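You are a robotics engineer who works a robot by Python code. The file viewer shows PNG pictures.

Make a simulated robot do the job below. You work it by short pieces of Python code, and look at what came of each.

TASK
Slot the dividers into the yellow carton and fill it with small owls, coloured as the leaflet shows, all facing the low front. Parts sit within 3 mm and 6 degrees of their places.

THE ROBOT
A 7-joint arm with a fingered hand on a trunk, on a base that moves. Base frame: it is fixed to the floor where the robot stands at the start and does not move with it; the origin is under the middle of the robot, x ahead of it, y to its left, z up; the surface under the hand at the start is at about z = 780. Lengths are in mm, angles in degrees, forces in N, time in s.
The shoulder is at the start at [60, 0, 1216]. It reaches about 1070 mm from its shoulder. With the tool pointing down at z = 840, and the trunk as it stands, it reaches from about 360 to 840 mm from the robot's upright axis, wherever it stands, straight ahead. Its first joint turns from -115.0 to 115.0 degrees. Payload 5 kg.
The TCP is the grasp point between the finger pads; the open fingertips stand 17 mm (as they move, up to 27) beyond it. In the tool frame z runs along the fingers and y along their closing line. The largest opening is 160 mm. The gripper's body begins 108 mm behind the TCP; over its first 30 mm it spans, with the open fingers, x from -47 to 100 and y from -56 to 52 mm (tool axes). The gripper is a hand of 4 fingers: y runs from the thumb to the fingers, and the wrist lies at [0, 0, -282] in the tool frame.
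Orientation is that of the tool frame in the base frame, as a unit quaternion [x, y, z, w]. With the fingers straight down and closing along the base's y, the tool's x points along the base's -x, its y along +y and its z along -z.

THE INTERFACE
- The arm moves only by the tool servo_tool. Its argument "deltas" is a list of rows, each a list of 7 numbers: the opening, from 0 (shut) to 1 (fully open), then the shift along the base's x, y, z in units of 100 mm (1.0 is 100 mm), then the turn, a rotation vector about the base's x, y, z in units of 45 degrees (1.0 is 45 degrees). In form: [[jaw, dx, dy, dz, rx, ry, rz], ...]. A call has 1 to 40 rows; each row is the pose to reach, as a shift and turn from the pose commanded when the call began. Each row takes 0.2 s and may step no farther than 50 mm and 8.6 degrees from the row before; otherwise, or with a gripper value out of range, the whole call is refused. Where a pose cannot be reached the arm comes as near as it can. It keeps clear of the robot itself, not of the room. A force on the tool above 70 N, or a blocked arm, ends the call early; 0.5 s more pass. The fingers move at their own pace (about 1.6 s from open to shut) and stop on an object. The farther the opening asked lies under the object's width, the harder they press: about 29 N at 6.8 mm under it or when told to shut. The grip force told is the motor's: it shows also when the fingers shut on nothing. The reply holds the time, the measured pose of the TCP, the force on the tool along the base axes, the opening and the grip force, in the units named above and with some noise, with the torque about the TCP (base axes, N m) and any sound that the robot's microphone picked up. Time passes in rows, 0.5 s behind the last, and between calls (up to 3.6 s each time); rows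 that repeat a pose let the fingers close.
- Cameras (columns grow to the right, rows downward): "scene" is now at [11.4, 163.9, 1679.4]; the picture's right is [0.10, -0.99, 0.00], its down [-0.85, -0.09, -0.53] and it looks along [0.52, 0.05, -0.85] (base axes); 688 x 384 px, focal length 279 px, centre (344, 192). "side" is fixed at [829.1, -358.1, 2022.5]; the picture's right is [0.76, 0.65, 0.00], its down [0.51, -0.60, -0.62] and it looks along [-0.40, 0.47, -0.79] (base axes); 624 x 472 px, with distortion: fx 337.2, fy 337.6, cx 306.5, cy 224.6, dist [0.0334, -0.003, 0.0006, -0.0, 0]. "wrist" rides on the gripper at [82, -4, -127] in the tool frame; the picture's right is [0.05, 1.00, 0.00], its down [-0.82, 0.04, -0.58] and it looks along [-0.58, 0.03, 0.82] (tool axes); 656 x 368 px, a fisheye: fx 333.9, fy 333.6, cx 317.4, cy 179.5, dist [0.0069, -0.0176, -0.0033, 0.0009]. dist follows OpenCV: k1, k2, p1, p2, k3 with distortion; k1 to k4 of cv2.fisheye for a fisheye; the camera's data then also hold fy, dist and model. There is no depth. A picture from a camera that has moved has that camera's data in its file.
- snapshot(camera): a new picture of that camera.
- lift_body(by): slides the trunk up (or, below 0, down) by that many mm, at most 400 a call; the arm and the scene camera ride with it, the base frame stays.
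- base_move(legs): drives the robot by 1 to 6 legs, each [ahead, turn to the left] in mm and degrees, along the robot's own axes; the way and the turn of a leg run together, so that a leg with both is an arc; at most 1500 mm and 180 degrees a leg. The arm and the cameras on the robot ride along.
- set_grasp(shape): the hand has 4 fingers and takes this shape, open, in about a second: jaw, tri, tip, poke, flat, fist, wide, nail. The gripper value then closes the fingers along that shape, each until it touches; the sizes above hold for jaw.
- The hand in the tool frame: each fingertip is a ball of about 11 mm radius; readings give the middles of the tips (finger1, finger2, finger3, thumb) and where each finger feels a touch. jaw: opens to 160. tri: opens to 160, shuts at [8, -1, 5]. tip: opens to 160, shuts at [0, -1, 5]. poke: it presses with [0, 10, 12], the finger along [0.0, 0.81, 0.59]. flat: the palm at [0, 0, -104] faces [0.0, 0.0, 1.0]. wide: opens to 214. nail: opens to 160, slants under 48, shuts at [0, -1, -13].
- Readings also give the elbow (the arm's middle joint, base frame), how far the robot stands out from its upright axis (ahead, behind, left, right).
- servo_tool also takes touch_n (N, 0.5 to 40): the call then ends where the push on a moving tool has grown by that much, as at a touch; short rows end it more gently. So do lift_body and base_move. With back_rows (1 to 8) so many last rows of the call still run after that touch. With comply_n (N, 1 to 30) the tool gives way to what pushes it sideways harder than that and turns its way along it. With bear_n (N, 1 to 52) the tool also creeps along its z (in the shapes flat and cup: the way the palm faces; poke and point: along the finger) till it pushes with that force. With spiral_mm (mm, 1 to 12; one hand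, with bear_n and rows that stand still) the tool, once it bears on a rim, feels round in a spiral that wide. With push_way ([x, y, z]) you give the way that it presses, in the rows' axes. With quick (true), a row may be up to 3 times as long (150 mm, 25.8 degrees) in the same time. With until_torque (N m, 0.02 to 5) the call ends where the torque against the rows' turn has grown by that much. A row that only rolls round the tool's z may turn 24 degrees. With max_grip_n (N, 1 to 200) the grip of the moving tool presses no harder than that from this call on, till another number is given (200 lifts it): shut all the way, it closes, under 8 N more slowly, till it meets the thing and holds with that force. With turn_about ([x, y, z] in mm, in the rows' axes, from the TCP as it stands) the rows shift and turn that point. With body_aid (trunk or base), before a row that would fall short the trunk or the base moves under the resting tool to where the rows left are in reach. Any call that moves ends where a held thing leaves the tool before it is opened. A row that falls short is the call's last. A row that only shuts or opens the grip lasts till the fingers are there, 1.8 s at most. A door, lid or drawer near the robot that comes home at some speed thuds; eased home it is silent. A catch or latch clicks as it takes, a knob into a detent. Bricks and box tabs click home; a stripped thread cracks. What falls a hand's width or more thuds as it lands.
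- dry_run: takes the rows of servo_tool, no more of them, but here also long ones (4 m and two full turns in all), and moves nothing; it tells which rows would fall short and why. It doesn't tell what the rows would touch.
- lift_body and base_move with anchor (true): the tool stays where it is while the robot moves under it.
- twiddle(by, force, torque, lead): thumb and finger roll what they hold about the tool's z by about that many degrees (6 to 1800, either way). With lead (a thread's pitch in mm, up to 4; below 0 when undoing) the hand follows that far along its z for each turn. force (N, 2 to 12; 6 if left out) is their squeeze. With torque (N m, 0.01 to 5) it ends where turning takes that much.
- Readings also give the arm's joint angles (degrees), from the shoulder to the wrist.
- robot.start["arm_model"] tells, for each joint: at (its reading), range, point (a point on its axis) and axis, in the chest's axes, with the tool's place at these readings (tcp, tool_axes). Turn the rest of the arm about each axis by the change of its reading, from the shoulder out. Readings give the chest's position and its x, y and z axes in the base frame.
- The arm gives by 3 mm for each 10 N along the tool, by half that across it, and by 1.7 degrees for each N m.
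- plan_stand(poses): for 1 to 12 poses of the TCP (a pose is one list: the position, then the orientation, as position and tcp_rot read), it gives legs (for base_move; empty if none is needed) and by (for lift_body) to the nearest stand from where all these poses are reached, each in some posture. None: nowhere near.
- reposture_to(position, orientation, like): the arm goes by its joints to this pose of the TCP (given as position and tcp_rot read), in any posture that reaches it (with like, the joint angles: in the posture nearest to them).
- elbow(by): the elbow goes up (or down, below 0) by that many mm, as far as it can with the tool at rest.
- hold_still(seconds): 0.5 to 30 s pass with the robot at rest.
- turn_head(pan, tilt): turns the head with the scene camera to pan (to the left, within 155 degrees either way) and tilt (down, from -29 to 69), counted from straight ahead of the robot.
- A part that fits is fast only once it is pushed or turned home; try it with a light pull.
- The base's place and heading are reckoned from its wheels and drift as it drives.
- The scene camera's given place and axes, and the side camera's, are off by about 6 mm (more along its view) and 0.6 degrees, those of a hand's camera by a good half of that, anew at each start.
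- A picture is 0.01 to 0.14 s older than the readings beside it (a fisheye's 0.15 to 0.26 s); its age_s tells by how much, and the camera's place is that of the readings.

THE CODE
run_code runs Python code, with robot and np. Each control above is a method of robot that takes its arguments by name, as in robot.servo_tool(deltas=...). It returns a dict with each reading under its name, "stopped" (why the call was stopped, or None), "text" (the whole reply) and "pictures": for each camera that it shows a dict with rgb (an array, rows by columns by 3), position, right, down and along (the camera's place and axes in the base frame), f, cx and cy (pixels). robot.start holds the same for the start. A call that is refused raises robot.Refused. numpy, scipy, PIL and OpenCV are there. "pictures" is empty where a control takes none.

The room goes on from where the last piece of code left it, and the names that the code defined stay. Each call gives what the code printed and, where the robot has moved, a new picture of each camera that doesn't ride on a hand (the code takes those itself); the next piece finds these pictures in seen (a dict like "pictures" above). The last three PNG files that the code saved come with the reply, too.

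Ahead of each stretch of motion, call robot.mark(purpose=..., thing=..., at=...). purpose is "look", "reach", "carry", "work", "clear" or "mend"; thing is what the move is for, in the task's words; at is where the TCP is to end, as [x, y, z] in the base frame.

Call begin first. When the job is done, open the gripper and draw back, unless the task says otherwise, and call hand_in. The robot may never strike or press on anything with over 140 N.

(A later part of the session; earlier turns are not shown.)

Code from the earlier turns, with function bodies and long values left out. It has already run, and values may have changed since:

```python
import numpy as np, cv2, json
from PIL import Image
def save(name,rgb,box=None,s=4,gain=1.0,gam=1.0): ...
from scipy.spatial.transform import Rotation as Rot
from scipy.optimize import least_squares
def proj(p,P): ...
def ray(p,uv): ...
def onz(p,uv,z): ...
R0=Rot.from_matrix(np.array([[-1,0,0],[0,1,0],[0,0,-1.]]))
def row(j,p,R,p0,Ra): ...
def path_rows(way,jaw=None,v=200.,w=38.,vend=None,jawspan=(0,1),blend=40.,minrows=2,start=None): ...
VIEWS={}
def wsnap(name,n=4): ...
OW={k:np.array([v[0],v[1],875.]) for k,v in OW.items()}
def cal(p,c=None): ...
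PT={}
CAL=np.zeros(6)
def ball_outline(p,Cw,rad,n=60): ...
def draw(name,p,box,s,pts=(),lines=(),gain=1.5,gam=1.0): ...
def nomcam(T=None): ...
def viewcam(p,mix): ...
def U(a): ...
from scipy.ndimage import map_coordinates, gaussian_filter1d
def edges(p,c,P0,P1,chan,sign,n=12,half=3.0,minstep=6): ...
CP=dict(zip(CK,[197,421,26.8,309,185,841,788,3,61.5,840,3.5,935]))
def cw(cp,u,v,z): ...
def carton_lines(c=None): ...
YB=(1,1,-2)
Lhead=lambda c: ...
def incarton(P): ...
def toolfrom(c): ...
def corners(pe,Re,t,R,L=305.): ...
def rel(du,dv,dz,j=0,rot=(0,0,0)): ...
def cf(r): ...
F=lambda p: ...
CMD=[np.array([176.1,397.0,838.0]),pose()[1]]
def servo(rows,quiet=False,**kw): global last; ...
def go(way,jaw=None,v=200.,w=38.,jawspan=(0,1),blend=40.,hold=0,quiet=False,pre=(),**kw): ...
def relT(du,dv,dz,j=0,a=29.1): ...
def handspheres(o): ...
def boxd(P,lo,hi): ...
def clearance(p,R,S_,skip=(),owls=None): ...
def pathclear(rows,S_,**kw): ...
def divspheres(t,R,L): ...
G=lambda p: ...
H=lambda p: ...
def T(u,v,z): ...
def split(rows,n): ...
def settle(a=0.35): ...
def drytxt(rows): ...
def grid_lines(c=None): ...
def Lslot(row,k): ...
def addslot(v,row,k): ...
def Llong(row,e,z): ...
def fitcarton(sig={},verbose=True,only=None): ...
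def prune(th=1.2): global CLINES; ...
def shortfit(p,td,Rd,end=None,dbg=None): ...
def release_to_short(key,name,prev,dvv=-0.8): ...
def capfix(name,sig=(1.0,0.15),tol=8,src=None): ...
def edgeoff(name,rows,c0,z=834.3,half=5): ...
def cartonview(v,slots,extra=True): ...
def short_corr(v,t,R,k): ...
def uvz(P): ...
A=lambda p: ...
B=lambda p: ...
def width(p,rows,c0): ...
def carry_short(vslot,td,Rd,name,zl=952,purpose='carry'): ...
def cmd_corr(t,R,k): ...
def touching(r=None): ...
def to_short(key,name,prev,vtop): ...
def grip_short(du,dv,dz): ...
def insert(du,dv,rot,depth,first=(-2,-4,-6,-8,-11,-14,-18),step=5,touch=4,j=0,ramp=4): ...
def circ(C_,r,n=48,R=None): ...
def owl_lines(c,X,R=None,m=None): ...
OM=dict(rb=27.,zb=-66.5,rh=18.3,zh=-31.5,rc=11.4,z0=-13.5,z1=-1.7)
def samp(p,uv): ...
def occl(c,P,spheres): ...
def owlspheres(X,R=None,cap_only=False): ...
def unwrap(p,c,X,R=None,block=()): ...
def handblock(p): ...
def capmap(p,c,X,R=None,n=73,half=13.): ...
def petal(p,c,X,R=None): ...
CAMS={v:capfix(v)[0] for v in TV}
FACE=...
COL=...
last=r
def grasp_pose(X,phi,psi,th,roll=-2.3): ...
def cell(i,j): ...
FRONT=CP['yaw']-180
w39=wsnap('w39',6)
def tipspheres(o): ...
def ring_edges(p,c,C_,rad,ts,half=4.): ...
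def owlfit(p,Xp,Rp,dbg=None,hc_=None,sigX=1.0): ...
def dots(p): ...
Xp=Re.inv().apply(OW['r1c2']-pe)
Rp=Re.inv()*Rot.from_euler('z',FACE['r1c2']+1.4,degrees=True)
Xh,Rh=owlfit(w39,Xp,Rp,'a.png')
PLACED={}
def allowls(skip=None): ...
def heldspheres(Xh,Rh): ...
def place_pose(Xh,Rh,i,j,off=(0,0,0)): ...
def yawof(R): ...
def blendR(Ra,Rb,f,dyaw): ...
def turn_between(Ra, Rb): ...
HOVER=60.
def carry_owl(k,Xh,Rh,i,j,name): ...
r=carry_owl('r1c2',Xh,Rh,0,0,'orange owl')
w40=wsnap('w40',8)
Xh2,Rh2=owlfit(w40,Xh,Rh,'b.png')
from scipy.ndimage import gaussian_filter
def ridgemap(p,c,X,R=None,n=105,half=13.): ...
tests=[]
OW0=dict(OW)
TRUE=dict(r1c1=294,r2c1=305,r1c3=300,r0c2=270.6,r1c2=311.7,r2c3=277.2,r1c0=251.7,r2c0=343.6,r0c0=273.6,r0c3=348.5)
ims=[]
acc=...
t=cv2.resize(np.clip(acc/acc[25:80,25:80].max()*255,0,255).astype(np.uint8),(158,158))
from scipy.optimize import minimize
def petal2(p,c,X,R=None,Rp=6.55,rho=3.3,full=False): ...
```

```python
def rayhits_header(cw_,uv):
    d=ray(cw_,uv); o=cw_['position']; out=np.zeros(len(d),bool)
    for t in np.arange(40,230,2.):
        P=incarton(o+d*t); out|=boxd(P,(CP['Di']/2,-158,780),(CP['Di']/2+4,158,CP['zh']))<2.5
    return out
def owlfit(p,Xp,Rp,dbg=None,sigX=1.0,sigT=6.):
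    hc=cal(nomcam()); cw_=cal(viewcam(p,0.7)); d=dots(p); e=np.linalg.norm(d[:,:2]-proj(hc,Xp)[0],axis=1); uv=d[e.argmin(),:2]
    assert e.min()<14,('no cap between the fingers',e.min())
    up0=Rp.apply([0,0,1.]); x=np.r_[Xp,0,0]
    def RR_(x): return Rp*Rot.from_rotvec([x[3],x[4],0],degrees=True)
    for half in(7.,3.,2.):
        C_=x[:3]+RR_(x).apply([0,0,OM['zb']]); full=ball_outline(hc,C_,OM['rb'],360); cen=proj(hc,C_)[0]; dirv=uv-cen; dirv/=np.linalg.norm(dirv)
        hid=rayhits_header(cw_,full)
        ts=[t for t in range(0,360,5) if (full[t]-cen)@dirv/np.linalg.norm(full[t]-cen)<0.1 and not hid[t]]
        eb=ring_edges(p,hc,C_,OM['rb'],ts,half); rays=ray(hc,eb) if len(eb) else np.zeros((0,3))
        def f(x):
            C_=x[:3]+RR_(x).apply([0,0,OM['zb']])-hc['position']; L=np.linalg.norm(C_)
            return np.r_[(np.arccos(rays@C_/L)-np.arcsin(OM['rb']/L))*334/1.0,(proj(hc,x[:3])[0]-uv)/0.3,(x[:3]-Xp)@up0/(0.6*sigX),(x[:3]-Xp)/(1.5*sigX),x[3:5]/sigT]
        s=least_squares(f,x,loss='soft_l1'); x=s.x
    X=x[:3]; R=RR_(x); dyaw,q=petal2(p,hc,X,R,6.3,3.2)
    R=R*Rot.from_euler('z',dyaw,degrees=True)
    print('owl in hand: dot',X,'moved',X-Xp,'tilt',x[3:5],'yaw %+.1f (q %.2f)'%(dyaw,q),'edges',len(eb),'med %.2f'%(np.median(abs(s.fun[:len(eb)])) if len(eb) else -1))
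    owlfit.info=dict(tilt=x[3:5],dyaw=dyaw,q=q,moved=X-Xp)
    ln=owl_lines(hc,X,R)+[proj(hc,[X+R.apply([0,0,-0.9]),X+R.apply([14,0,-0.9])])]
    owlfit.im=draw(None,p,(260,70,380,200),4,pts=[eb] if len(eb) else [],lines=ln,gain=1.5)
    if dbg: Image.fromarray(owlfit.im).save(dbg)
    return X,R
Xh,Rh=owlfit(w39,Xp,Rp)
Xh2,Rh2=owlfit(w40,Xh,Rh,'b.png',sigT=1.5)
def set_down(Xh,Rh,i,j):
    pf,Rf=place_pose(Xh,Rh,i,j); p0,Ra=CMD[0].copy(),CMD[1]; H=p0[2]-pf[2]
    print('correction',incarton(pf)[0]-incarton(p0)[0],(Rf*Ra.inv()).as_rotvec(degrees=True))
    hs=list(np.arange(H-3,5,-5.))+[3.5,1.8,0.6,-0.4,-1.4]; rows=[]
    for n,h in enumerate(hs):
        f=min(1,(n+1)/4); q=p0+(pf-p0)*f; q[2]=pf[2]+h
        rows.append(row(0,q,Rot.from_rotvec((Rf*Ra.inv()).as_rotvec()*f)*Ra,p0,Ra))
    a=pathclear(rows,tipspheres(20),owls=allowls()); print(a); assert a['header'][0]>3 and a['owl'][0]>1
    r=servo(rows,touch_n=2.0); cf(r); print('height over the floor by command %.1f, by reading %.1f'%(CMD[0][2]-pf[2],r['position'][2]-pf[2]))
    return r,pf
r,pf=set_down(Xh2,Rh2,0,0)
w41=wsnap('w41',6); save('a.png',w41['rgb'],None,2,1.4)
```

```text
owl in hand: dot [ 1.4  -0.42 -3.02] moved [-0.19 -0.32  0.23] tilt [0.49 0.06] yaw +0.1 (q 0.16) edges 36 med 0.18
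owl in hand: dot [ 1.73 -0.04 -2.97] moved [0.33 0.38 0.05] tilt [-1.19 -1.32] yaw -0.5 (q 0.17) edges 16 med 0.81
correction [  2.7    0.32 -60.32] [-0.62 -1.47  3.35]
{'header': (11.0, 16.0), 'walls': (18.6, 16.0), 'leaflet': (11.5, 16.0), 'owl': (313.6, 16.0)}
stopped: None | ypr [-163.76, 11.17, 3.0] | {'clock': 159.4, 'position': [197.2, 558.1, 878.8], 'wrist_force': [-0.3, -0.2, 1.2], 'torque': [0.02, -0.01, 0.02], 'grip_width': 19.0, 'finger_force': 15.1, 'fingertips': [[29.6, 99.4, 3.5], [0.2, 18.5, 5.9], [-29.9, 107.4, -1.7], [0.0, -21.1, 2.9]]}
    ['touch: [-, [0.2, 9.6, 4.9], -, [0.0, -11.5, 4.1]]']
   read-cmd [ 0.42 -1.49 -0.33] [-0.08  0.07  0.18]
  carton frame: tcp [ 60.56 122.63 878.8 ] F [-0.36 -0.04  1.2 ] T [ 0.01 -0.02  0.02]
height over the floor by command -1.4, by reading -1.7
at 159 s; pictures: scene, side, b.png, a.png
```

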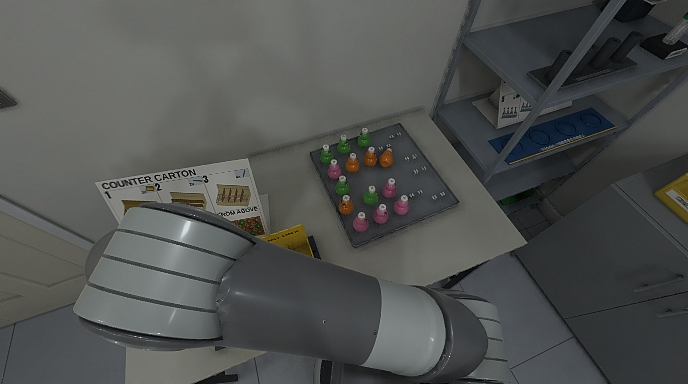

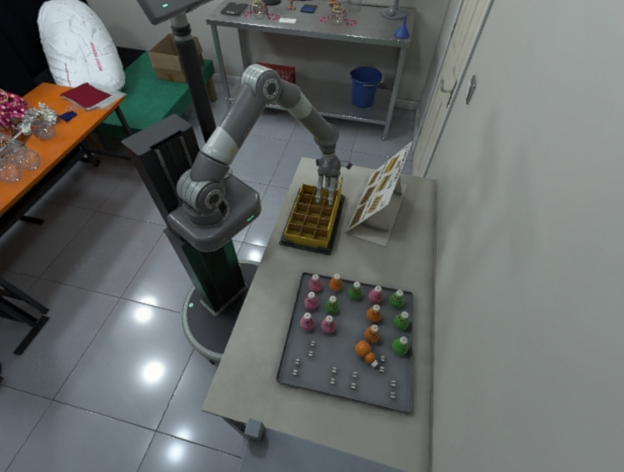

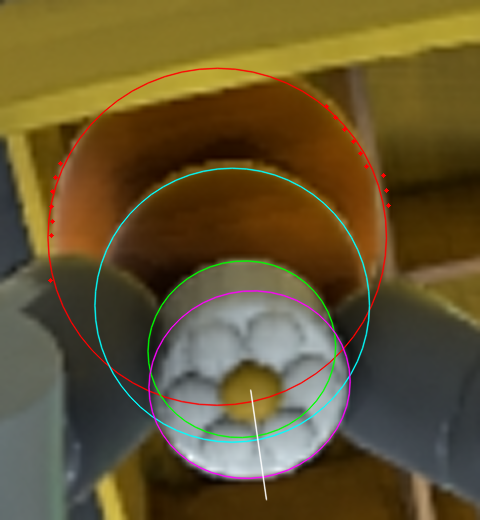

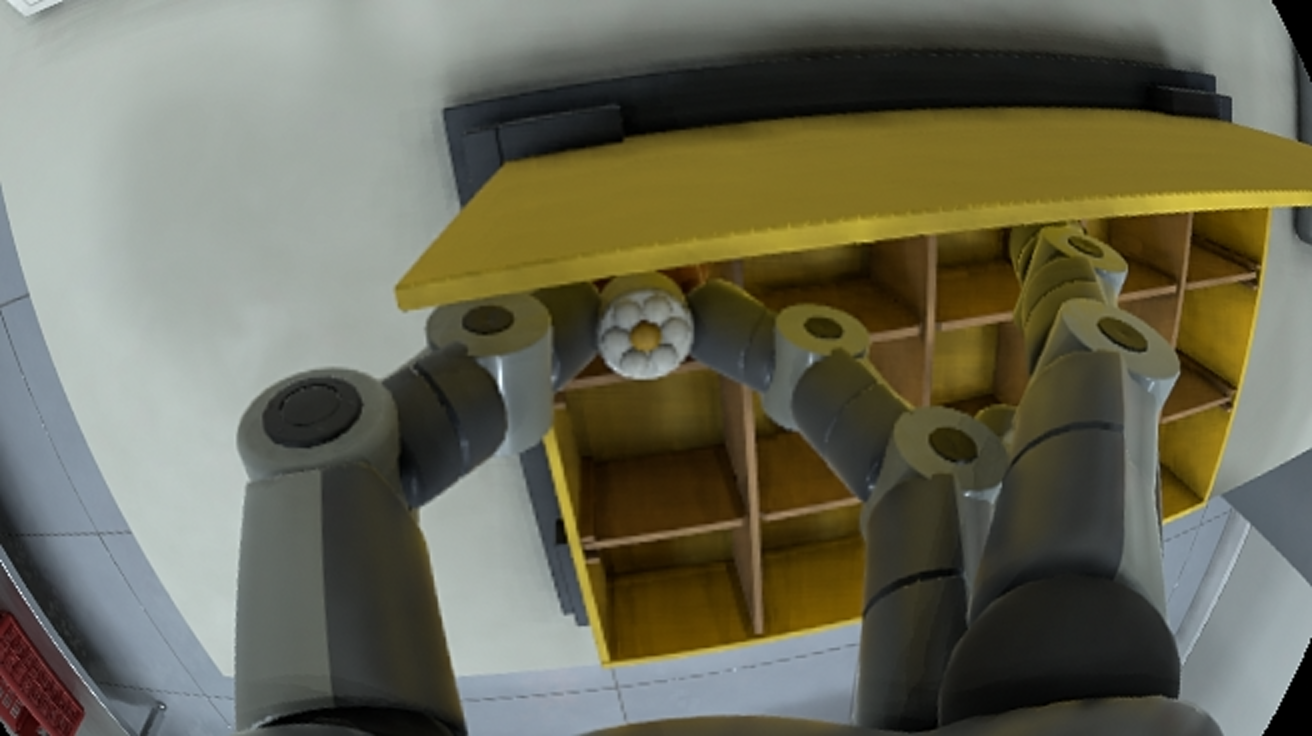

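```python
def grid_samples():
    """points on the top edges of walls and dividers: (point, direction, half width, kind)"""
    out=[]; D_,L_,t,P=CP['Di']/2,CP['Li']/2,CP['tw'],CP['P']; uu,vv=U(CP['yaw']),U(CP['yaw']+90); zd=CP['zf']+50
    for s,o in((-1,CP['uf']),(1,CP['ub'])):
        for v in np.arange(-2,3)*P:
            for dv_ in(-15,0,15): out.append((cw(CP,s*P/2+o,v+dv_,zd),vv,'d'))
    for k in(-1.5,-0.5,0.5,1.5):
        for u in np.arange(-1,2)*P:
            for du_ in(-15,0,15): out.append((cw(CP,u+du_,k*P+0.2,zd),uu,'d'))
    for v in np.arange(-140,141,14.): out.append((cw(CP,-D_-t,v,CP['zt']),vv,'w'))
    for s in(-1,1):
        for u in np.arange(-80,81,12.): out.append((cw(CP,u,s*(L_+t),CP['zt']),uu,'w'))
    return out
def cartonfix(name,held=None,dbg=None):
    p=VIEWS[name]; base=viewcam(p,0.7); c=cal(base); im=np.asarray(p['rgb'],float); x=np.zeros(6)
    o=float(p['tips'][1,1]-p['tips'][3,1]-24); S_=tipspheres(o) if p['tips'][0,1]-p['tips'][1,1]>20 else handspheres(o); S_=S_[S_[:,2]>-112]
    blk=list(np.c_[p['tcp']+p['R'].apply(S_[:,:3]),S_[:,3]+3])
    for X in list(PLACED.values())+([held] if held is not None else []): blk+=[s+[0,0,0,3] for s in owlspheres(X)]
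    G_=grid_samples(); Pw=np.array([g[0] for g in G_]); uv=proj(c,Pw); cc=(Pw-c['position'])@c['along']
    ok=(cc>0)&(uv[:,0]>8)&(uv[:,0]<647)&(uv[:,1]>8)&(uv[:,1]<352)&~occl(c,Pw,blk)
    for n in np.nonzero(ok)[0]:
        Q=incarton(np.linspace(c['position'],Pw[n],80)[:-3]); ok[n]=boxd(Q,(CP['Di']/2,-158,780),(CP['Di']/2+4,158,CP['zh'])).min()>3
    G_=[g for g,k in zip(G_,ok) if k]
    for half in(5.,2.5):
        c=cal(base,CAL+x); obs=[]
        for P,d,kind in G_:
            if kind=='w':
                e=edges(p,c,P-0.1*d,P+0.1*d,YB,0,1,half,12)
                if len(e): obs.append((P,d,e[0]))
            else:
                u=proj(c,[P,P+d]); tv=(u[1]-u[0])/np.linalg.norm(u[1]-u[0]); nv=np.array([-tv[1],tv[0]]); s=np.arange(-half-5,half+5.01,0.25)
                side=np.cross(d,[0,0,1.]); wpx=abs((proj(c,P+1.5*side)[0]-proj(c,P-1.5*side)[0])@nv)
                pr=np.mean([map_coordinates(im[...,2]+0.3*im[...,0],[(u[0]+k*tv)[1]+s*nv[1],(u[0]+k*tv)[0]+s*nv[0]],order=1,mode='nearest') for k in(-2,0,2)],0)
                g_=gaussian_filter1d(pr,2,order=1,mode='nearest'); h=max(2,int(round(wpx/2*4)))
                up_,dn=np.roll(g_,h),-np.roll(g_,-h); resp=np.sqrt(np.clip(up_,0,None)*np.clip(dn,0,None)); i=20+resp[20:-20].argmax()
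                if resp[i]>0.5 and 20<i<len(s)-21: obs.append((P,d,u[0]+nv*s[i]))
        if len(obs)<6: return cal(base),0
        def f(x):
            c=cal(base,CAL+x); rr=ray(c,np.array([q[2] for q in obs])); n=np.cross(np.array([q[0] for q in obs])-c['position'],np.array([q[1] for q in obs])); n/=np.linalg.norm(n,axis=1)[:,None]
            return np.r_[(rr*n).sum(1)*334/0.7,x[:3]/1.0,x[3:]/0.15]
        s_=least_squares(f,x,loss='soft_l1'); x=s_.x
    print('grid fix',name,x,'n',len(obs),'med %.2f'%np.median(abs(s_.fun[:len(obs)])*0.7))
    c=cal(base,CAL+x); cartonfix.obs=np.array([q[2] for q in obs])
    if dbg: draw(dbg,p,(0,0,656,368),2,pts=[cartonfix.obs],lines=[proj(c,l) for l in carton_lines()[:2]],gain=1.4)
    return c,len(obs)
MEAS={}
def survey(name,c,cells=None):
    p=VIEWS[name]; d=dots(p)
    for key in (cells or PLACED):
        i,j=key; X=cell(i,j)+[0,0,ZOFF]; uv=proj(c,X)[0]
        if not len(d) or not(22<uv[0]<634 and 22<uv[1]<346): continue
        e=np.linalg.norm(d[:,:2]-uv,axis=1)
        if e.min()>14: continue
        Xv=onz(c,d[e.argmin(),:2],X[2])[0]; V=c['position']-X; el=np.degrees(np.arcsin(V[2]/np.linalg.norm(V)))
        if el<42: continue
        a,q=petal2(p,c,Xv,Rot.from_euler('z',FRONT,degrees=True),6.3,3.2); off=incarton(Xv)[0]-incarton(X)[0]
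        MEAS.setdefault(key,[]).append((name,off[0],off[1],a,q,el)); print('  cell',key,'du %+.1f dv %+.1f yaw %+.1f (q %.2f, el %d)'%(off[0],off[1],a,q,el))
ZOFF=-0.8
def let_go(name,key,vname,j=33):
    robot.mark(purpose='clear',thing=name,at=list(CMD[0]+[0,0,40]))
    r=servo([[j/160,0,0,0,0,0,0]]*2,quiet=True); print('opened',r['grip_width'],r['fingertips'],'touch',r.get('touch'),r['wrist_force'])
    PLACED[key]=cell(*key)
    p=wsnap(vname,6); c,n=cartonfix(vname,dbg='a.png'); survey(vname,c)
let_go('orange owl',(0,0),'w42')
```

```text
opened 33.6 [[30.0, 123.4, -13.3], [0.2, 26.9, 5.6], [-30.2, 119.9, -10.2], [-0.1, -28.4, 3.8]] touch None [0.0, -0.2, 0.5]
grid fix w42 [ 0.11  2.02  0.28  0.12 -0.12  0.13] n 42 med 0.28
  cell (0, 0) du -0.3 dv -1.3 yaw +0.9 (q 0.19, el 68)
at 161 s; pictures: scene, side, a.png
```

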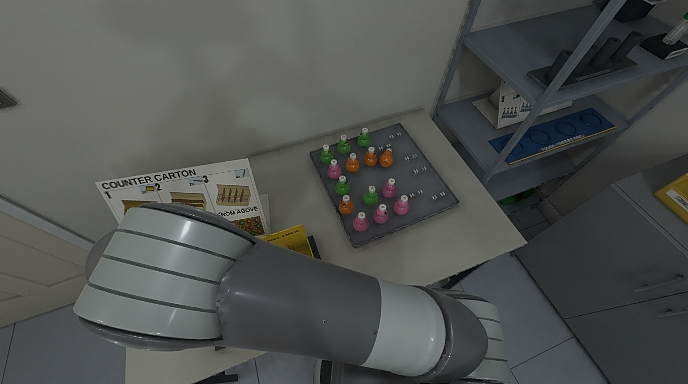

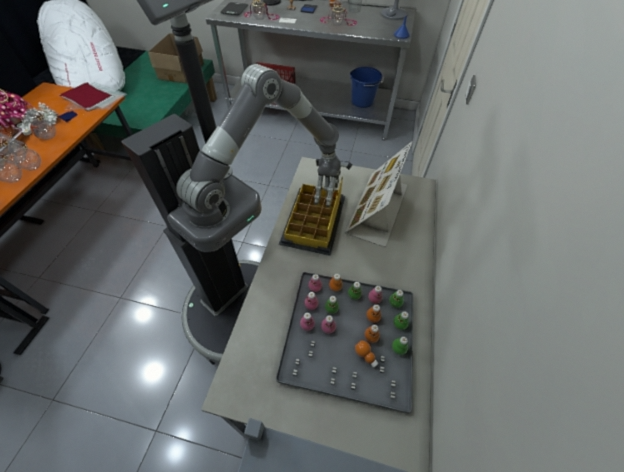

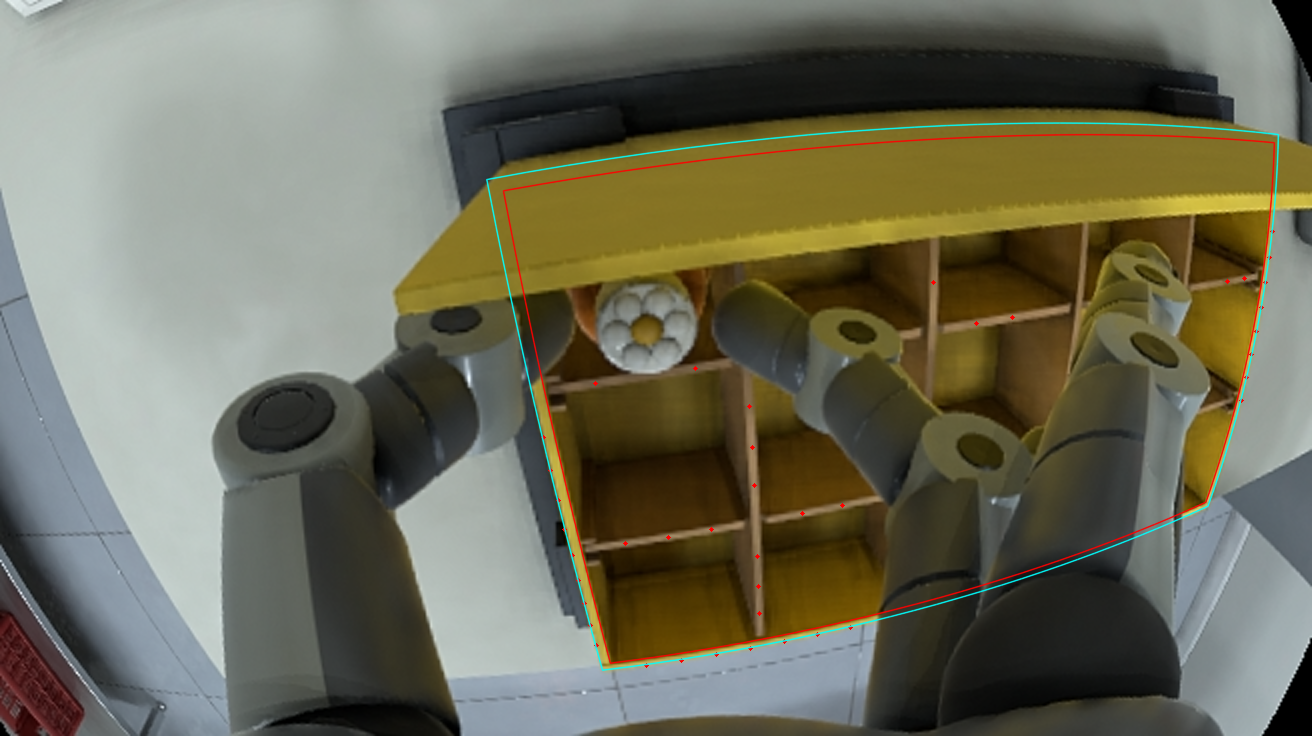

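```python
LAY=['OPGOP','PGOPG','GOPGO']
S20=tipspheres(20); S34=tipspheres(34); SB=np.unique(np.vstack([S20,S34]),axis=0)
def options(k,i,j,tray,placed):
    out=[]
    psis=[(10,10),(8,10),(12,10),(10,6),(12,13)] if i==0 else [(p_,t_) for p_ in(-5,5,15,25,35) for t_ in(0,)]+[(p_,0) for p_ in (-165,-180,-195,-210)]+[(-90+p_,0) for p_ in(-30,30)]
    for psi,th in psis:
        yt=(FACE[k]-psi+215)%360-215; yc=(FRONT-psi+215)%360-215
        if not(-125<yt<45 and -192<yc<60 and abs(yc-yt)<150): continue
        a=clearance(*grasp_pose(tray[k],FACE[k],psi,th),SB,owls={n:X for n,X in tray.items() if n!=k} or {'x':np.zeros(3)})
        b=clearance(*grasp_pose(cell(i,j),FRONT,psi,th),SB,owls=placed)
        out.append((min(a['owl'],14)+min(b['owl'],8)+min(b['header'],12)-0.01*abs(yc-yt),min(a['owl']-2,b['owl'],b['header']-4,b['leaflet']),psi,th,round(a['owl'],1),round(b['owl'],1),round(b['header'],1),round(yc-yt)))
    return sorted([o for o in out if o[1]>2],reverse=True)
tray=dict(OW); placed=dict(PLACED); PLAN=[]
for i in range(3):
    for j in range(5):
        if (i,j) in placed: continue
        cand=[(o[0],k,o) for k in tray if COL[k]==LAY[i][j] for o in options(k,i,j,tray,placed)[:1]]
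        print((i,j),LAY[i][j],[(k,o[2:]) for s,k,o in sorted(cand,reverse=True)])
        if cand:
            s,k,o=max(cand); PLAN.append((i,j,k,o[2],o[3])); tray.pop(k)
        placed[(i,j)]=cell(i,j)
```

```text
(0, 1) P [('r2c1', (12, 10, 19.1, 4.6, 10.5, -98)), ('r0c3', (12, 10, 15.1, 4.6, 10.5, -142))]
(0, 2) G [('r1c1', (12, 10, 21.2, 4.6, 10.5, -87)), ('r0c4', (10, 10, 8.0, 4.2, 9.2, -59)), ('r0c2', (12, 10, 4.5, 4.6, 10.5, -63))]
(0, 3) O []
(0, 4) P [('r0c0', (8, 10, 35.3, 4.0, 12.5, -68)), ('r2c0', (8, 10, 44.9, 4.0, 12.5, -136)), ('r0c3', (8, 10, 19.3, 4.0, 12.5, -142)), ('r1c0', (8, 10, 11.5, 4.0, 12.5, -46))]
(1, 0) P [('r1c0', (5, 0, 19.3, 21.9, 55.2, -46)), ('r2c0', (15, 0, 48.0, 33.0, 55.8, -136)), ('r0c3', (5, 0, 27.5, 21.9, 55.2, -142))]
(1, 1) G [('r2c4', (-210, 0, 38.0, 13.4, 46.4, 131)), ('r1c4', (-5, 0, 27.5, 4.3, 39.8, -42)), ('r0c4', (5, 0, 17.9, 4.3, 55.2, -59)), ('r0c2', (15, 0, 7.3, 6.4, 55.8, -63))]
(1, 2) O [('r2c3', (35, 0, 27.2, 15.0, 42.0, -71)), ('r0c1', (-210, 0, 43.2, 9.9, 46.4, 75)), ('r1c3', (35, 0, 5.7, 15.0, 42.0, -93))]
(1, 3) P [('r2c0', (35, 0, 96.6, 15.0, 42.0, -136)), ('r0c3', (15, 0, 16.2, 6.4, 55.8, -142))]
(1, 4) G [('r1c4', (5, 0, 29.1, 4.3, 55.7, -42)), ('r0c4', (5, 0, 17.9, 4.3, 55.7, -59)), ('r0c2', (15, 0, 7.3, 6.4, 55.8, -63))]
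(2, 0) G [('r0c4', (15, 0, 36.7, 33.0, 83.0, -59)), ('r0c2', (-120, 0, 53.0, 9.9, 19.6, -63))]
(2, 1) O [('r0c1', (-210, 0, 43.2, 13.4, 105.7, 75)), ('r1c3', (35, 0, 37.5, 15.0, 89.8, -93))]
(2, 2) P [('r0c3', (35, 0, 22.2, 15.0, 89.8, -142))]
(2, 3) G [('r0c2', (15, 0, 7.3, 6.4, 83.0, -63))]
(2, 4) O [('r1c3', (35, 0, 1084.3, 15.0, 90.0, -93))]
at 161 s; pictures: none, as the robot has not moved
```

```python
from functools import lru_cache
def cl_one(pose_,X):
    p_,R_=pose_; Pw=p_+R_.apply(SB[:,:3]); rr=np.hypot(*(Pw[:,:2]-X[:2]).T); dz=Pw[:,2]-X[2]
    cap=np.hypot(np.maximum(rr-11.5,0),np.maximum(np.maximum(dz+1.0,-14-dz),0))
    return float((np.minimum(cap,np.minimum(np.hypot(rr,dz+31.5)-18.5,np.hypot(rr,dz+66.5)-27))-SB[:,3]).min())
def psis(i): return [(10,10),(8,10),(12,10)] if i==0 else [(p_,0) for p_ in(-5,5,15,25,35,-165,-180,-195,-210)]
CELLS=[(i,j) for i in range(3) for j in range(5)]
TC_={(k,o):{n:cl_one(grasp_pose(OW[k],FACE[k],*o),OW[n]) for n in OW if n!=k} for k in OW for o in set(psis(0)+psis(1))}
CC_={(c_,o):({n:cl_one(grasp_pose(cell(*c_),FRONT,*o),cell(*n)) for n in CELLS if n!=c_},clearance(*grasp_pose(cell(*c_),FRONT,*o),SB,owls={})) for c_ in CELLS for o in psis(c_[0])}
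def best_opt(k,c_,tray,placed):
    best=None
    for o in psis(c_[0]):
        yt=(FACE[k]-o[0]+215)%360-215; yc=(FRONT-o[0]+215)%360-215
        if not(-125<yt<45 and -190<yc<60 and abs(yc-yt)<150): continue
        a=min([TC_[k,o][n] for n in tray if n!=k]+[99]); b=min([CC_[c_,o][0][n] for n in placed]+[99]); h=CC_[c_,o][1]['header']
        if a<5 or b<3.5 or h<8 or CC_[c_,o][1]['leaflet']<4: continue
        s=min(a,14)+min(b,9)+0.3*min(h,12)-0.02*abs(yc-yt)-(2 if o[0]<-100 else 0)-0.02*abs(o[0]%180-15)
        if best is None or s>best[0]: best=(s,o,round(a,1),round(b,1),round(h,1),round(yc-yt))
    return best
def search(tray0,placed0):
    beam=[(0,frozenset(tray0),frozenset(placed0),[])]
    for step in range(len(tray0)):
        nxt={}
        for sc_,tray,placed,pl in beam:
            for i in range(3):
                j=sum((i,jj) in placed for jj in range(5))
                if j==5 or (i,j)==(2,4): continue
                if i>0 and j>sum((i-1,jj) in placed for jj in range(5)): continue
                for k in tray:
                    if COL[k]!=LAY[i][j]: continue
                    b=best_opt(k,(i,j),tray,placed)
                    if b is None: continue
                    key=(tray-{k},placed|{(i,j)}); v=(sc_+b[0]-0.15*i*(len(tray0)-step)/5,key[0],key[1],pl+[((i,j),k)+b[1:]])
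                    if key not in nxt or nxt[key][0]<v[0]: nxt[key]=v
        beam=sorted(nxt.values(),key=lambda v:-v[0])[:600]
    return beam[0][3]
PLAN=search(OW.keys(),PLACED.keys())
for x in PLAN: print(x,COL[x[1]])
```

```text
((0, 1), 'r2c1', (12, 10), 18.9, 4.3, 10.5, -98) P
((2, 0), 'r2c4', (-165, 0), 39.6, 86.9, 96.9, 131) G
((0, 2), 'r1c4', (12, 10), 28.2, 4.3, 10.5, -42) G
((0, 3), 'r2c3', (12, 10), 38.0, 4.3, 10.5, -71) O
((1, 0), 'r0c3', (15, 0), 16.0, 33.3, 55.8, -142) P
((1, 1), 'r1c1', (25, 0), 28.0, 10.0, 51.1, -87) G
((1, 2), 'r1c3', (25, 0), 49.0, 10.0, 51.1, -93) O
((1, 3), 'r2c0', (25, 0), 52.9, 10.0, 51.1, -136) P
((0, 4), 'r1c0', (12, 10), 27.3, 4.3, 10.5, -46) P
((1, 4), 'r0c2', (25, 0), 35.1, 10.0, 51.1, -63) G
((2, 1), 'r0c1', (-165, 0), 25.2, 6.4, 82.9, 75) O
((2, 2), 'r0c0', (25, 0), 99, 10.0, 85.5, -68) P
((2, 3), 'r0c4', (25, 0), 99, 10.0, 85.5, -59) G
at 161 s; pictures: none, as the robot has not moved
```

```python
import inspect
NAME={'O':'orange owl','P':'pink owl','G':'green owl'}
def fetch_rows(k,opt,wide=None):
    g,Rg=grasp_pose(OW[k],FACE[k],*opt); p=CMD[0].copy(); Ra=CMD[1]; dy=turn_between(Ra,Rg)
    u0,v0,_=incarton(p)[0]; back=u0>40
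    P0=p+[0,0,50]-(3*U(CP['yaw']) if back else 0)
    P1=cw(CP,min(u0,38) if back else u0,v0-45,p[2]+76)
    P2=cw(CP,*(wide or (max(min(u0,38),15),-230)),962)
    P3=g+[0,0,72]; P4=g+[0,0,26]
    P=[P0,P1,P2,P3]
    L=np.cumsum([np.linalg.norm(P[a+1]-P[a]) for a in range(3)])
    fr=[0,0,(L[1]-L[0])/(L[2]-L[0]),1]
    way=[(q,blendR(Ra,Rg,f,dy)) for q,f in zip(P,fr)]+[(P4,Rg)]
    rows=path_rows(way,34/160,v=220,w=40,blend=22,start=tuple(CMD))
    own=min(PLACED,key=lambda c:np.linalg.norm(PLACED[c]-p))
    a=pathclear(rows,tipspheres(34),owls={n:X for n,X in allowls().items() if n not in(own,k)}); b=pathclear(rows,tipspheres(33),owls={own:PLACED[own],k:OW[k]})
    d=drytxt(rows); print(len(rows),'turn %.0f'%dy,a,'own',b['owl'],d)
    return rows,g,Rg,a,b,d
rows,g,Rg,a,b,d=fetch_rows('r2c1',(12,10))
print(g,yawof(Rg))
for (c_,k,opt,*_) in PLAN:
    g_,R_=grasp_pose(OW[k],FACE[k],*opt); p_,Rp_=grasp_pose(cell(*c_),FRONT,*opt)
    ps=[list(g_)+list(R_.as_quat()),list(g_+[0,0,105])+list(R_.as_quat()),list(p_)+list(Rp_.as_quat()),list(p_+[0,0,80])+list(Rp_.as_quat())]
    r=robot.plan_stand(poses=[[float(x) for x in q] for q in ps]); print(c_,k,round(yawof(R_)),round(yawof(Rp_)),r['text'][:150].replace('\n',' '))
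```

```text
21 turn 97 {'header': (11.0, 0.0), 'walls': (17.2, 0.0), 'leaflet': (11.5, 0.0), 'owl': (30.3, 21.0)} own (4.4, 0.0) every row is in reach
[579.    55.24 872.39] -67.0
(0, 1) r2c1 -67 -165 legs: [] by: 0.0
(2, 0) r2c4 -120 12 legs: [[150.0, 0.0]] by: 0.0
(0, 2) r1c4 -124 -165 legs: [[0.0, 45.0], [106.1, 0.0], [0.0, -45.0]] by: 0.0
(0, 3) r2c3 -95 -165 legs: [[75.0, 0.0]] by: 0.0
(1, 0) r0c3 -26 -168 legs: [] by: 0.0
(1, 1) r1c1 -91 -178 legs: [] by: 0.0
(1, 2) r1c3 -85 -178 legs: [[75.0, 0.0]] by: 0.0
(1, 3) r2c0 -42 -178 legs: [] by: 0.0
(0, 4) r1c0 -119 -165 legs: [] by: 0.0
(1, 4) r0c2 -115 -178 legs: [] by: 0.0
(2, 1) r0c1 -63 12 legs: [] by: 0.0
(2, 2) r0c0 -110 -178 legs: [] by: 0.0
(2, 3) r0c4 -120 -178 legs: [[150.0, 0.0]] by: 0.0
at 161 s; pictures: scene, side
```

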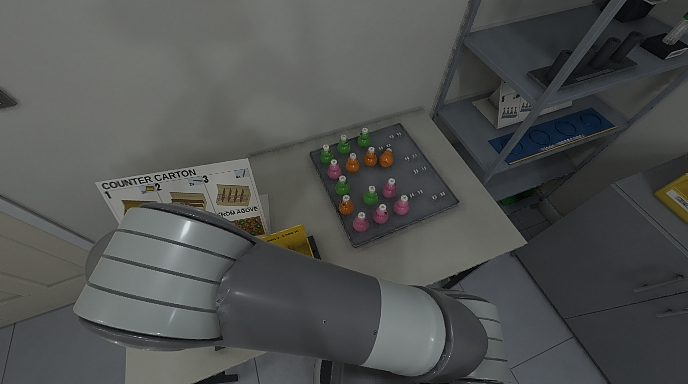

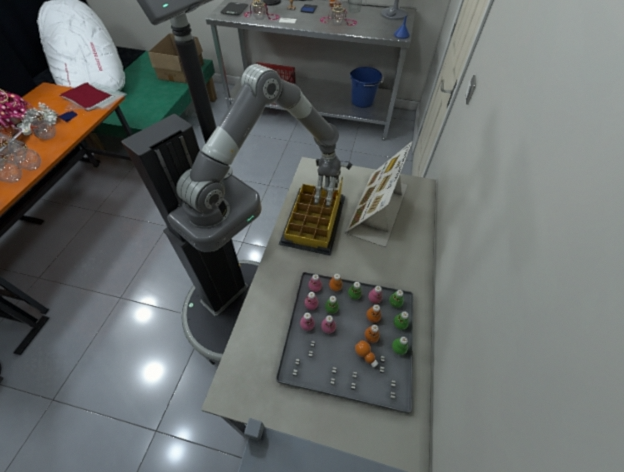

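```python
def ps1(p,R):
    r=robot.plan_stand(poses=[[float(x) for x in list(p)+list(R.as_quat())]]); return r['text'][:60].replace('\n',' ').replace('legs: [] by: 0.0','ok')
for (c_,k,opt,*_) in PLAN:
    g_,R_=grasp_pose(OW[k],FACE[k],*opt); p_,Rp_=grasp_pose(cell(*c_),FRONT,*opt)
    print(c_,k,'|',ps1(g_,R_),'|',ps1(g_+[0,0,105],R_),'|',ps1(p_,Rp_),'|',ps1(p_+[0,0,80],Rp_))
print(last['text'])
```

```text
(0, 1) r2c1 | ok | ok | ok | ok
(2, 0) r2c4 | legs: [[150.0, 0.0]] by: 0.0 | legs: [[150.0, 0.0]] by: 0.0 | ok | ok
(0, 2) r1c4 | legs: [[0.0, 45.0], [106.1, 0.0], [0.0, -45.0]] by: 0.0 | legs: [[0.0, 45.0], [106.1, 0.0], [0.0, -45.0]] by: 0.0 | ok | ok
(0, 3) r2c3 | legs: [[75.0, 0.0]] by: 0.0 | legs: [[75.0, 0.0]] by: 0.0 | ok | ok
(1, 0) r0c3 | ok | ok | ok | ok
(1, 1) r1c1 | ok | ok | ok | ok
(1, 2) r1c3 | legs: [[75.0, 0.0]] by: 0.0 | legs: [[0.0, -90.0], [-75.0, 0.0], [0.0, 90.0]] by: 0.0 | ok | ok
(1, 3) r2c0 | ok | ok | ok | ok
(0, 4) r1c0 | ok | ok | ok | ok
(1, 4) r0c2 | ok | ok | ok | ok
(2, 1) r0c1 | ok | ok | ok | ok
(2, 2) r0c0 | ok | ok | ok | ok
(2, 3) r0c4 | legs: [[0.0, 45.0], [106.1, 0.0], [0.0, -45.0]] by: 0.0 | legs: [[0.0, 45.0], [106.1, 0.0], [0.0, -45.0]] by: 0.0 | ok | ok
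clock: 161.2
position: [197.0, 558.1, 878.4]
tcp_rot: [0.985, 0.138, 0.099, 0.012]
wrist_force: [0.0, -0.2, 0.5]
mean force: [0.14, -0.12, 0.62]
torque: [0.0, 0.01, -0.03]
grip_width: 33.6
finger_force: 0.0
shape: tip
fingertips: [[30.0, 123.4, -13.3], [0.2, 26.9, 5.6], [-30.2, 119.9, -10.2], [-0.1, -28.4, 3.8]]
joint angles: [-91.2, 47.0, -12.2, 99.0, -14.5, 38.4, 150.9]
elbow: [62.9, 309.4, 1452.8]
joints allow a turn about the tool's z of: [40.0, -350.0]
trunk travel left (down, up): [-826.0, 164.0]
robot x, y, heading: [-2.2, 1.6, 0.1]
stands out: [302.0, 302.0, 643.0, 345.0]
chest position: [0.1, 0.3, 1217.1]
chest axes: [[1.0, 0.0, 0.0], [0.0, 1.0, -0.0003], [0.0, 0.0003, 1.0]]
head pan, tilt: [5.8, 58.3]
at 161 s; pictures: scene, side
```

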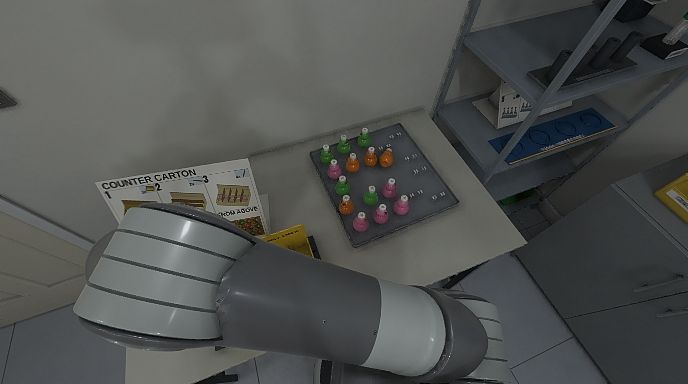

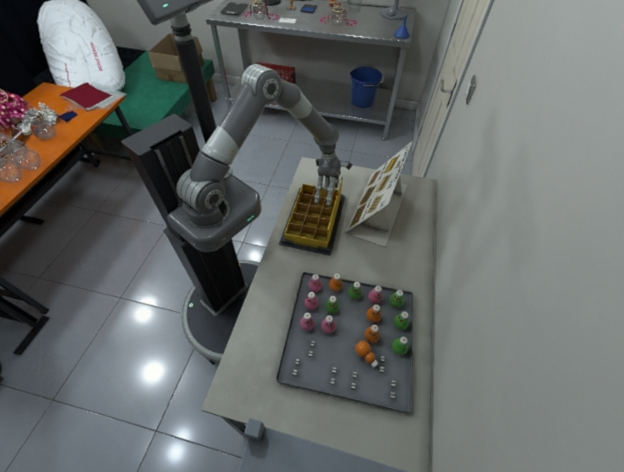

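```python
def dry_pick(k,opt,c_=None):
    g,Rg=grasp_pose(OW[k],FACE[k],*opt); p=CMD[0].copy(); Ra=CMD[1]; dy=turn_between(Ra,Rg)
    way=[(p+[0,0,70],Ra),(cw(CP,38,-230,962),blendR(Ra,Rg,0.5,dy)),(g+[0,0,72],Rg),(g,Rg),(np.r_[g[:2],980],Rg)]
    if c_ is not None:
        p_,Rp_=grasp_pose(cell(*c_),FRONT,*opt); d2=turn_between(Rg,Rp_)
        way+=[(cw(CP,38,-230,975),blendR(Rg,Rp_,0.5,d2)),(p_+[0,0,80],Rp_),(p_,Rp_)]
    rows=[row(0.2,q,R,p,Ra) for q,R in way]
    return robot.dry_run(deltas=[[float(x) for x in r_] for r_ in rows])['text']
for (c_,k,opt,*_) in PLAN:
    print(c_,k,dry_pick(k,opt,c_).split('clock')[0][:400])
```

```text
(0, 1) r2c1 every row is in reach
fingertips at the last pose, as now bent (base frame): [[282.0, 392.0, 905.0], [233.0, 478.0, 877.0], [224.0, 381.0, 891.0], [219.0, 532.0, 876.0]]
(2, 0) r2c4 every row is in reach
fingertips at the last pose, as now bent (base frame): [[33.0, 618.0, 900.0], [82.0, 531.0, 877.0], [93.0, 627.0, 896.0], [93.0, 477.0, 876.0]]
(0, 2) r1c4 every row is in reach
fingertips at the last pose, as now bent (base frame): [[310.0, 337.0, 905.0], [261.0, 422.0, 877.0], [252.0, 325.0, 891.0], [247.0, 476.0, 876.0]]
(0, 3) r2c3 every row is in reach
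fingertips at the last pose, as now bent (base frame): [[338.0, 281.0, 905.0], [289.0, 367.0, 877.0], [280.0, 270.0, 891.0], [275.0, 421.0, 876.0]]
(1, 0) r0c3 every row is in reach
fingertips at the last pose, as now bent (base frame): [[197.0, 418.0, 900.0], [148.0, 505.0, 877.0], [138.0, 409.0, 896.0], [137.0, 560.0, 876.0]]
(1, 1) r1c1 every row is in reach
fingertips at the last pose, as now bent (base frame): [[204.0, 355.0, 900.0], [171.0, 449.0, 877.0], [144.0, 357.0, 896.0], [170.0, 505.0, 876.0]]
(1, 2) r1c3 every row is in reach
fingertips at the last pose, as now bent (base frame): [[232.0, 299.0, 900.0], [199.0, 393.0, 877.0], [172.0, 301.0, 896.0], [197.0, 449.0, 876.0]]
(1, 3) r2c0 every row is in reach
fingertips at the last pose, as now bent (base frame): [[260.0, 244.0, 900.0], [227.0, 338.0, 877.0], [200.0, 246.0, 896.0], [225.0, 394.0, 876.0]]
(0, 4) r1c0 every row is in reach
fingertips at the last pose, as now bent (base frame): [[365.0, 226.0, 905.0], [317.0, 311.0, 877.0], [308.0, 215.0, 891.0], [302.0, 366.0, 876.0]]
(1, 4) r0c2 every row is in reach
fingertips at the last pose, as now bent (base frame): [[288.0, 188.0, 900.0], [255.0, 283.0, 877.0], [228.0, 190.0, 896.0], [253.0, 339.0, 876.0]]
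(2, 1) r0c1 every row is in reach
fingertips at the last pose, as now bent (base frame): [[61.0, 563.0, 900.0], [110.0, 476.0, 877.0], [120.0, 572.0, 896.0], [121.0, 421.0, 876.0]]
(2, 2) r0c0 every row is in reach
fingertips at the last pose, as now bent (base frame): [[177.0, 271.0, 900.0], [144.0, 366.0, 877.0], [117.0, 273.0, 896.0], [142.0, 422.0, 876.0]]
(2, 3) r0c4 every row is in reach
fingertips at the last pose, as now bent (base frame): [[205.0, 216.0, 900.0], [172.0, 310.0, 877.0], [144.0, 218.0, 896.0], [170.0, 366.0, 876.0]]
at 161 s; pictures: scene, side
```

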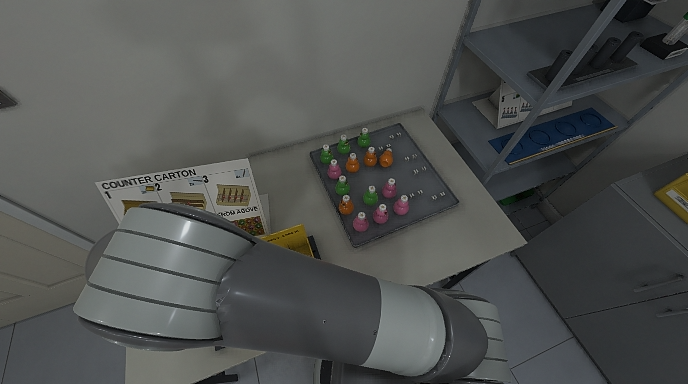

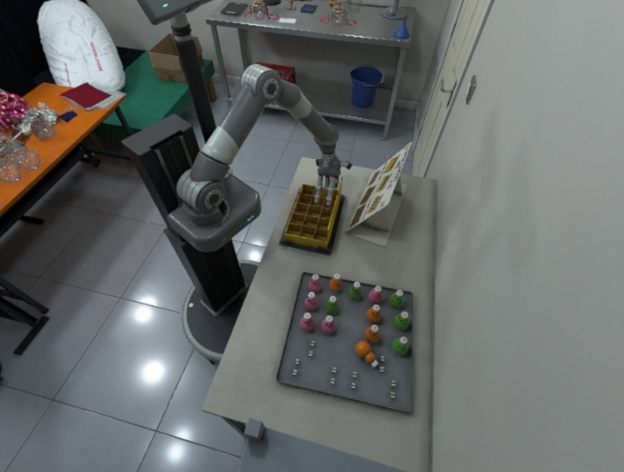

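```python
WN=[42]
def wn(n=4):
    WN[0]+=1; nm='w%d'%WN[0]; wsnap(nm,n); return nm
def fetch(k,opt,wide=None):
    rows,g,Rg,a,b,d=fetch_rows(k,opt,wide)
    assert d.startswith('every') and a['header'][0]>5 and a['owl'][0]>2.5 and a['leaflet'][0]>4 and b['owl'][0]>2
    assert not touching()
    robot.mark(purpose='reach',thing=NAME[COL[k]],at=list(g))
    r=servo(rows+[rows[-1]]*2); assert not r['stopped']
    nm=wn(); c,m=capfix(nm); pe,Re=toolfrom(c)
    print(nm,'caps',list(m),'seen-cmd',pe-CMD[0],(Re*CMD[1].inv()).as_rotvec(degrees=True))
    p=VIEWS[nm]; Rk=Rot.from_euler('z',FACE[k],degrees=True); print('petals',petal2(p,c,OW[k],Rk,6.3,3.2))
    draw('a.png',p,(0,0,656,368),2,lines=[proj(c,[X,X+14*U(FACE[n])]) for n,X in OW.items() if (X-c['position'])@c['along']>50],gain=1.4)
    return g,Rg,pe,Re,nm
k='r2c1'; g,Rg,pe,Re,nm=fetch(k,(12,10))
```

```text
21 turn 97 {'header': (11.0, 0.0), 'walls': (17.2, 0.0), 'leaflet': (11.5, 0.0), 'owl': (30.3, 21.0)} own (4.4, 0.0) every row is in reach
stopped: None | ypr [-66.96, 10.14, 2.24] | {'clock': 166.0, 'position': [580.6, 56.0, 897.4], 'wrist_force': [-0.6, 0.0, 0.5], 'torque': [-0.01, -0.03, 0.0], 'grip_width': 33.4, 'finger_force': 0.0, 'fingertips': [[30.3, 124.6, -15.4], [0.2, 26.9, 5.6], [-30.2, 119.9, -10.2], [-0.1, -28.4, 3.8]]}
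   read-cmd [ 1.6   0.76 -0.99] [0.11 0.11 0.05]
w43 caps ['r1c0', 'r1c1', 'r1c3', 'r1c4', 'r2c0', 'r2c1', 'r2c3', 'r2c4'] seen-cmd [ 1.69  0.44 -1.  ] [ 0.06  0.1  -0.02]
petals (-1.2911647358930871, 0.15507368395607446)
at 166 s; pictures: scene, side, a.png
```

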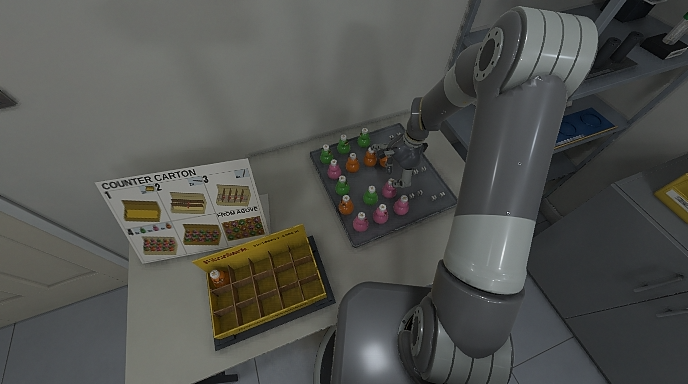

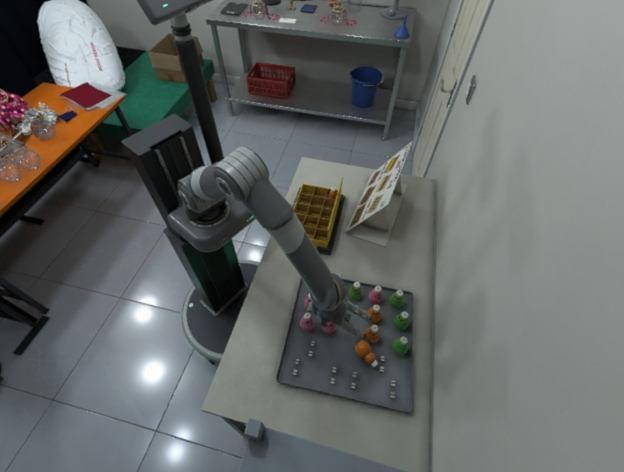

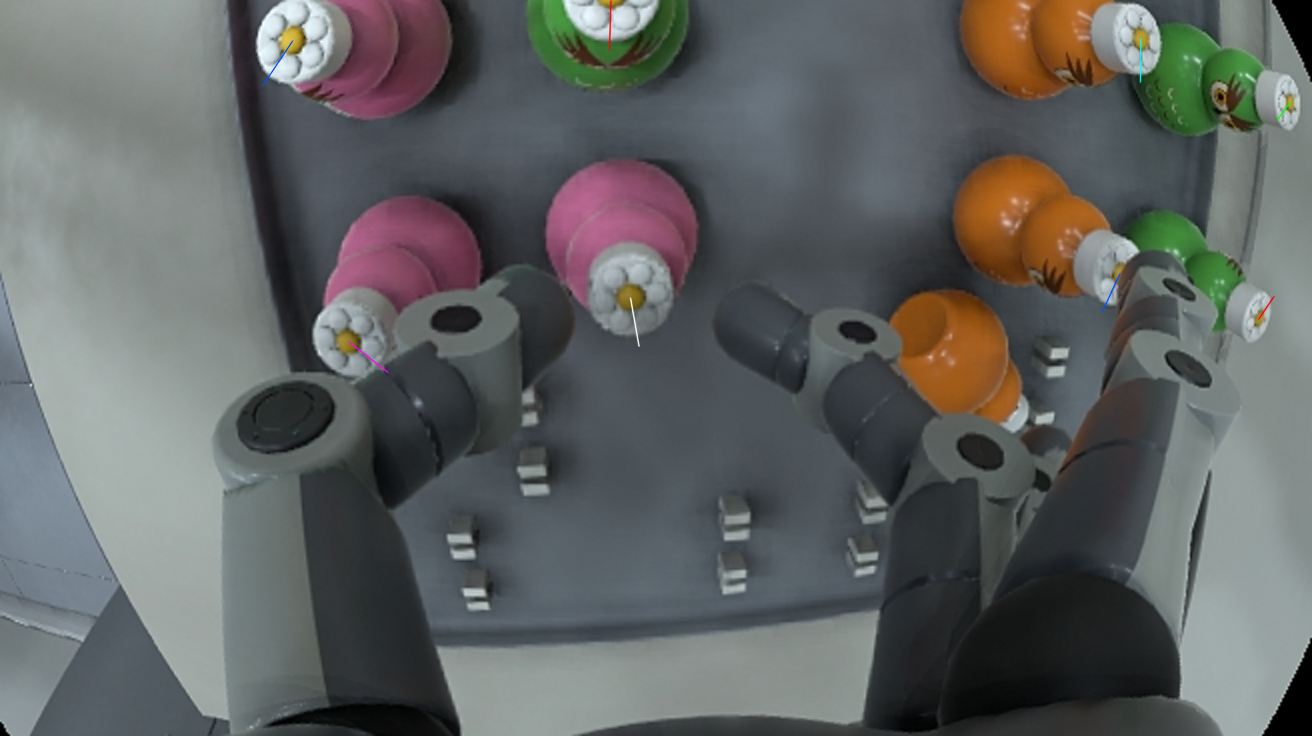

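```python
def grab(k,g,Rg):
    r=go([(g,Rg)],v=50,touch_n=3,quiet=True); assert not r['stopped'] and not touching(r),r['text']
    print('down',np.array(r['position'])-g,r['wrist_force'])
    r=servo([[0]*7]*2); print('touch',r.get('touch'))
    nm=wn(6); c,m=capfix(nm,src={n:X for n,X in OW.items() if n!=k}); pe,Re=toolfrom(c)
    print(nm,'caps',list(m),'seen-cmd',pe-CMD[0],(Re*CMD[1].inv()).as_rotvec(degrees=True))
    Xp=Re.inv().apply(OW[k]-pe); Rp=Re.inv()*Rot.from_euler('z',FACE[k],degrees=True)
    Xh,Rh=owlfit(nm,Xp,Rp,'a.png',sigT=2.)
    return Xh,Rh
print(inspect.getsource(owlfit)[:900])
Xh,Rh=grab(k,g,Rg)
```

```text
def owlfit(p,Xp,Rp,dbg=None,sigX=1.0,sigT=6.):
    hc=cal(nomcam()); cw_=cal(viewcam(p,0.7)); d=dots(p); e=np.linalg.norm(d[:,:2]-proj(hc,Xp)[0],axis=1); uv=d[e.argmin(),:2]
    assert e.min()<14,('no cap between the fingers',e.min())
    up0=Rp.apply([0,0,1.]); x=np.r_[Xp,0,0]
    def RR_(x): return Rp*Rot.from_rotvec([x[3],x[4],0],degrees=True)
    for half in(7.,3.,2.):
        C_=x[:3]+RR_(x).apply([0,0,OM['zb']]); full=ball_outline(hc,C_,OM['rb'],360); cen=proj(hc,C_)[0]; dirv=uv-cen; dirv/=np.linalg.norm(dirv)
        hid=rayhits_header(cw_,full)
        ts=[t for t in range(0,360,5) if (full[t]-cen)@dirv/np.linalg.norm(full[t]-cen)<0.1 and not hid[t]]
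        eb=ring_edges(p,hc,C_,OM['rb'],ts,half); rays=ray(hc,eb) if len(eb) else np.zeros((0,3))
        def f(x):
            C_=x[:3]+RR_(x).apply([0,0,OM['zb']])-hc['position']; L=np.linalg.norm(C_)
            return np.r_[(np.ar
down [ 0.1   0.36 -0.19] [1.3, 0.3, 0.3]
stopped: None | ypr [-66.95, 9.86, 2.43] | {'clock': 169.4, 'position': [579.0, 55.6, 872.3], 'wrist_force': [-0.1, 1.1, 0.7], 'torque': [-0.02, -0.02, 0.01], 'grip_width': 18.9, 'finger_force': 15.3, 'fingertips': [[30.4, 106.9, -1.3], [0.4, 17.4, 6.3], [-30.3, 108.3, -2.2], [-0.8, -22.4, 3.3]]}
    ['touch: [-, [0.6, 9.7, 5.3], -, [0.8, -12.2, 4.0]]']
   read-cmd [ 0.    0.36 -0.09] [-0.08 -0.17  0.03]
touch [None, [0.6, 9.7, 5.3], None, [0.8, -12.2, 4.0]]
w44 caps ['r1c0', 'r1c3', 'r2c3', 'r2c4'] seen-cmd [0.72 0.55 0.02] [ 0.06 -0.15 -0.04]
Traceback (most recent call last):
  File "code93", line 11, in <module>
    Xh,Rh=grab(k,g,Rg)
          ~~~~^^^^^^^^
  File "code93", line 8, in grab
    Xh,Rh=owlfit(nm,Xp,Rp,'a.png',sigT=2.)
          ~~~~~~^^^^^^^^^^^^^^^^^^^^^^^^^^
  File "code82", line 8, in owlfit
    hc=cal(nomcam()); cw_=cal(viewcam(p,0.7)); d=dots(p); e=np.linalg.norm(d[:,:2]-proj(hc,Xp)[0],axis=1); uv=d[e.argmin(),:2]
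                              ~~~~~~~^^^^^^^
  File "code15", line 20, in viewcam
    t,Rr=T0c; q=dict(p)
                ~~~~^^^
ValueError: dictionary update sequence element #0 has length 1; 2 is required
at 169 s; pictures: scene, side
```

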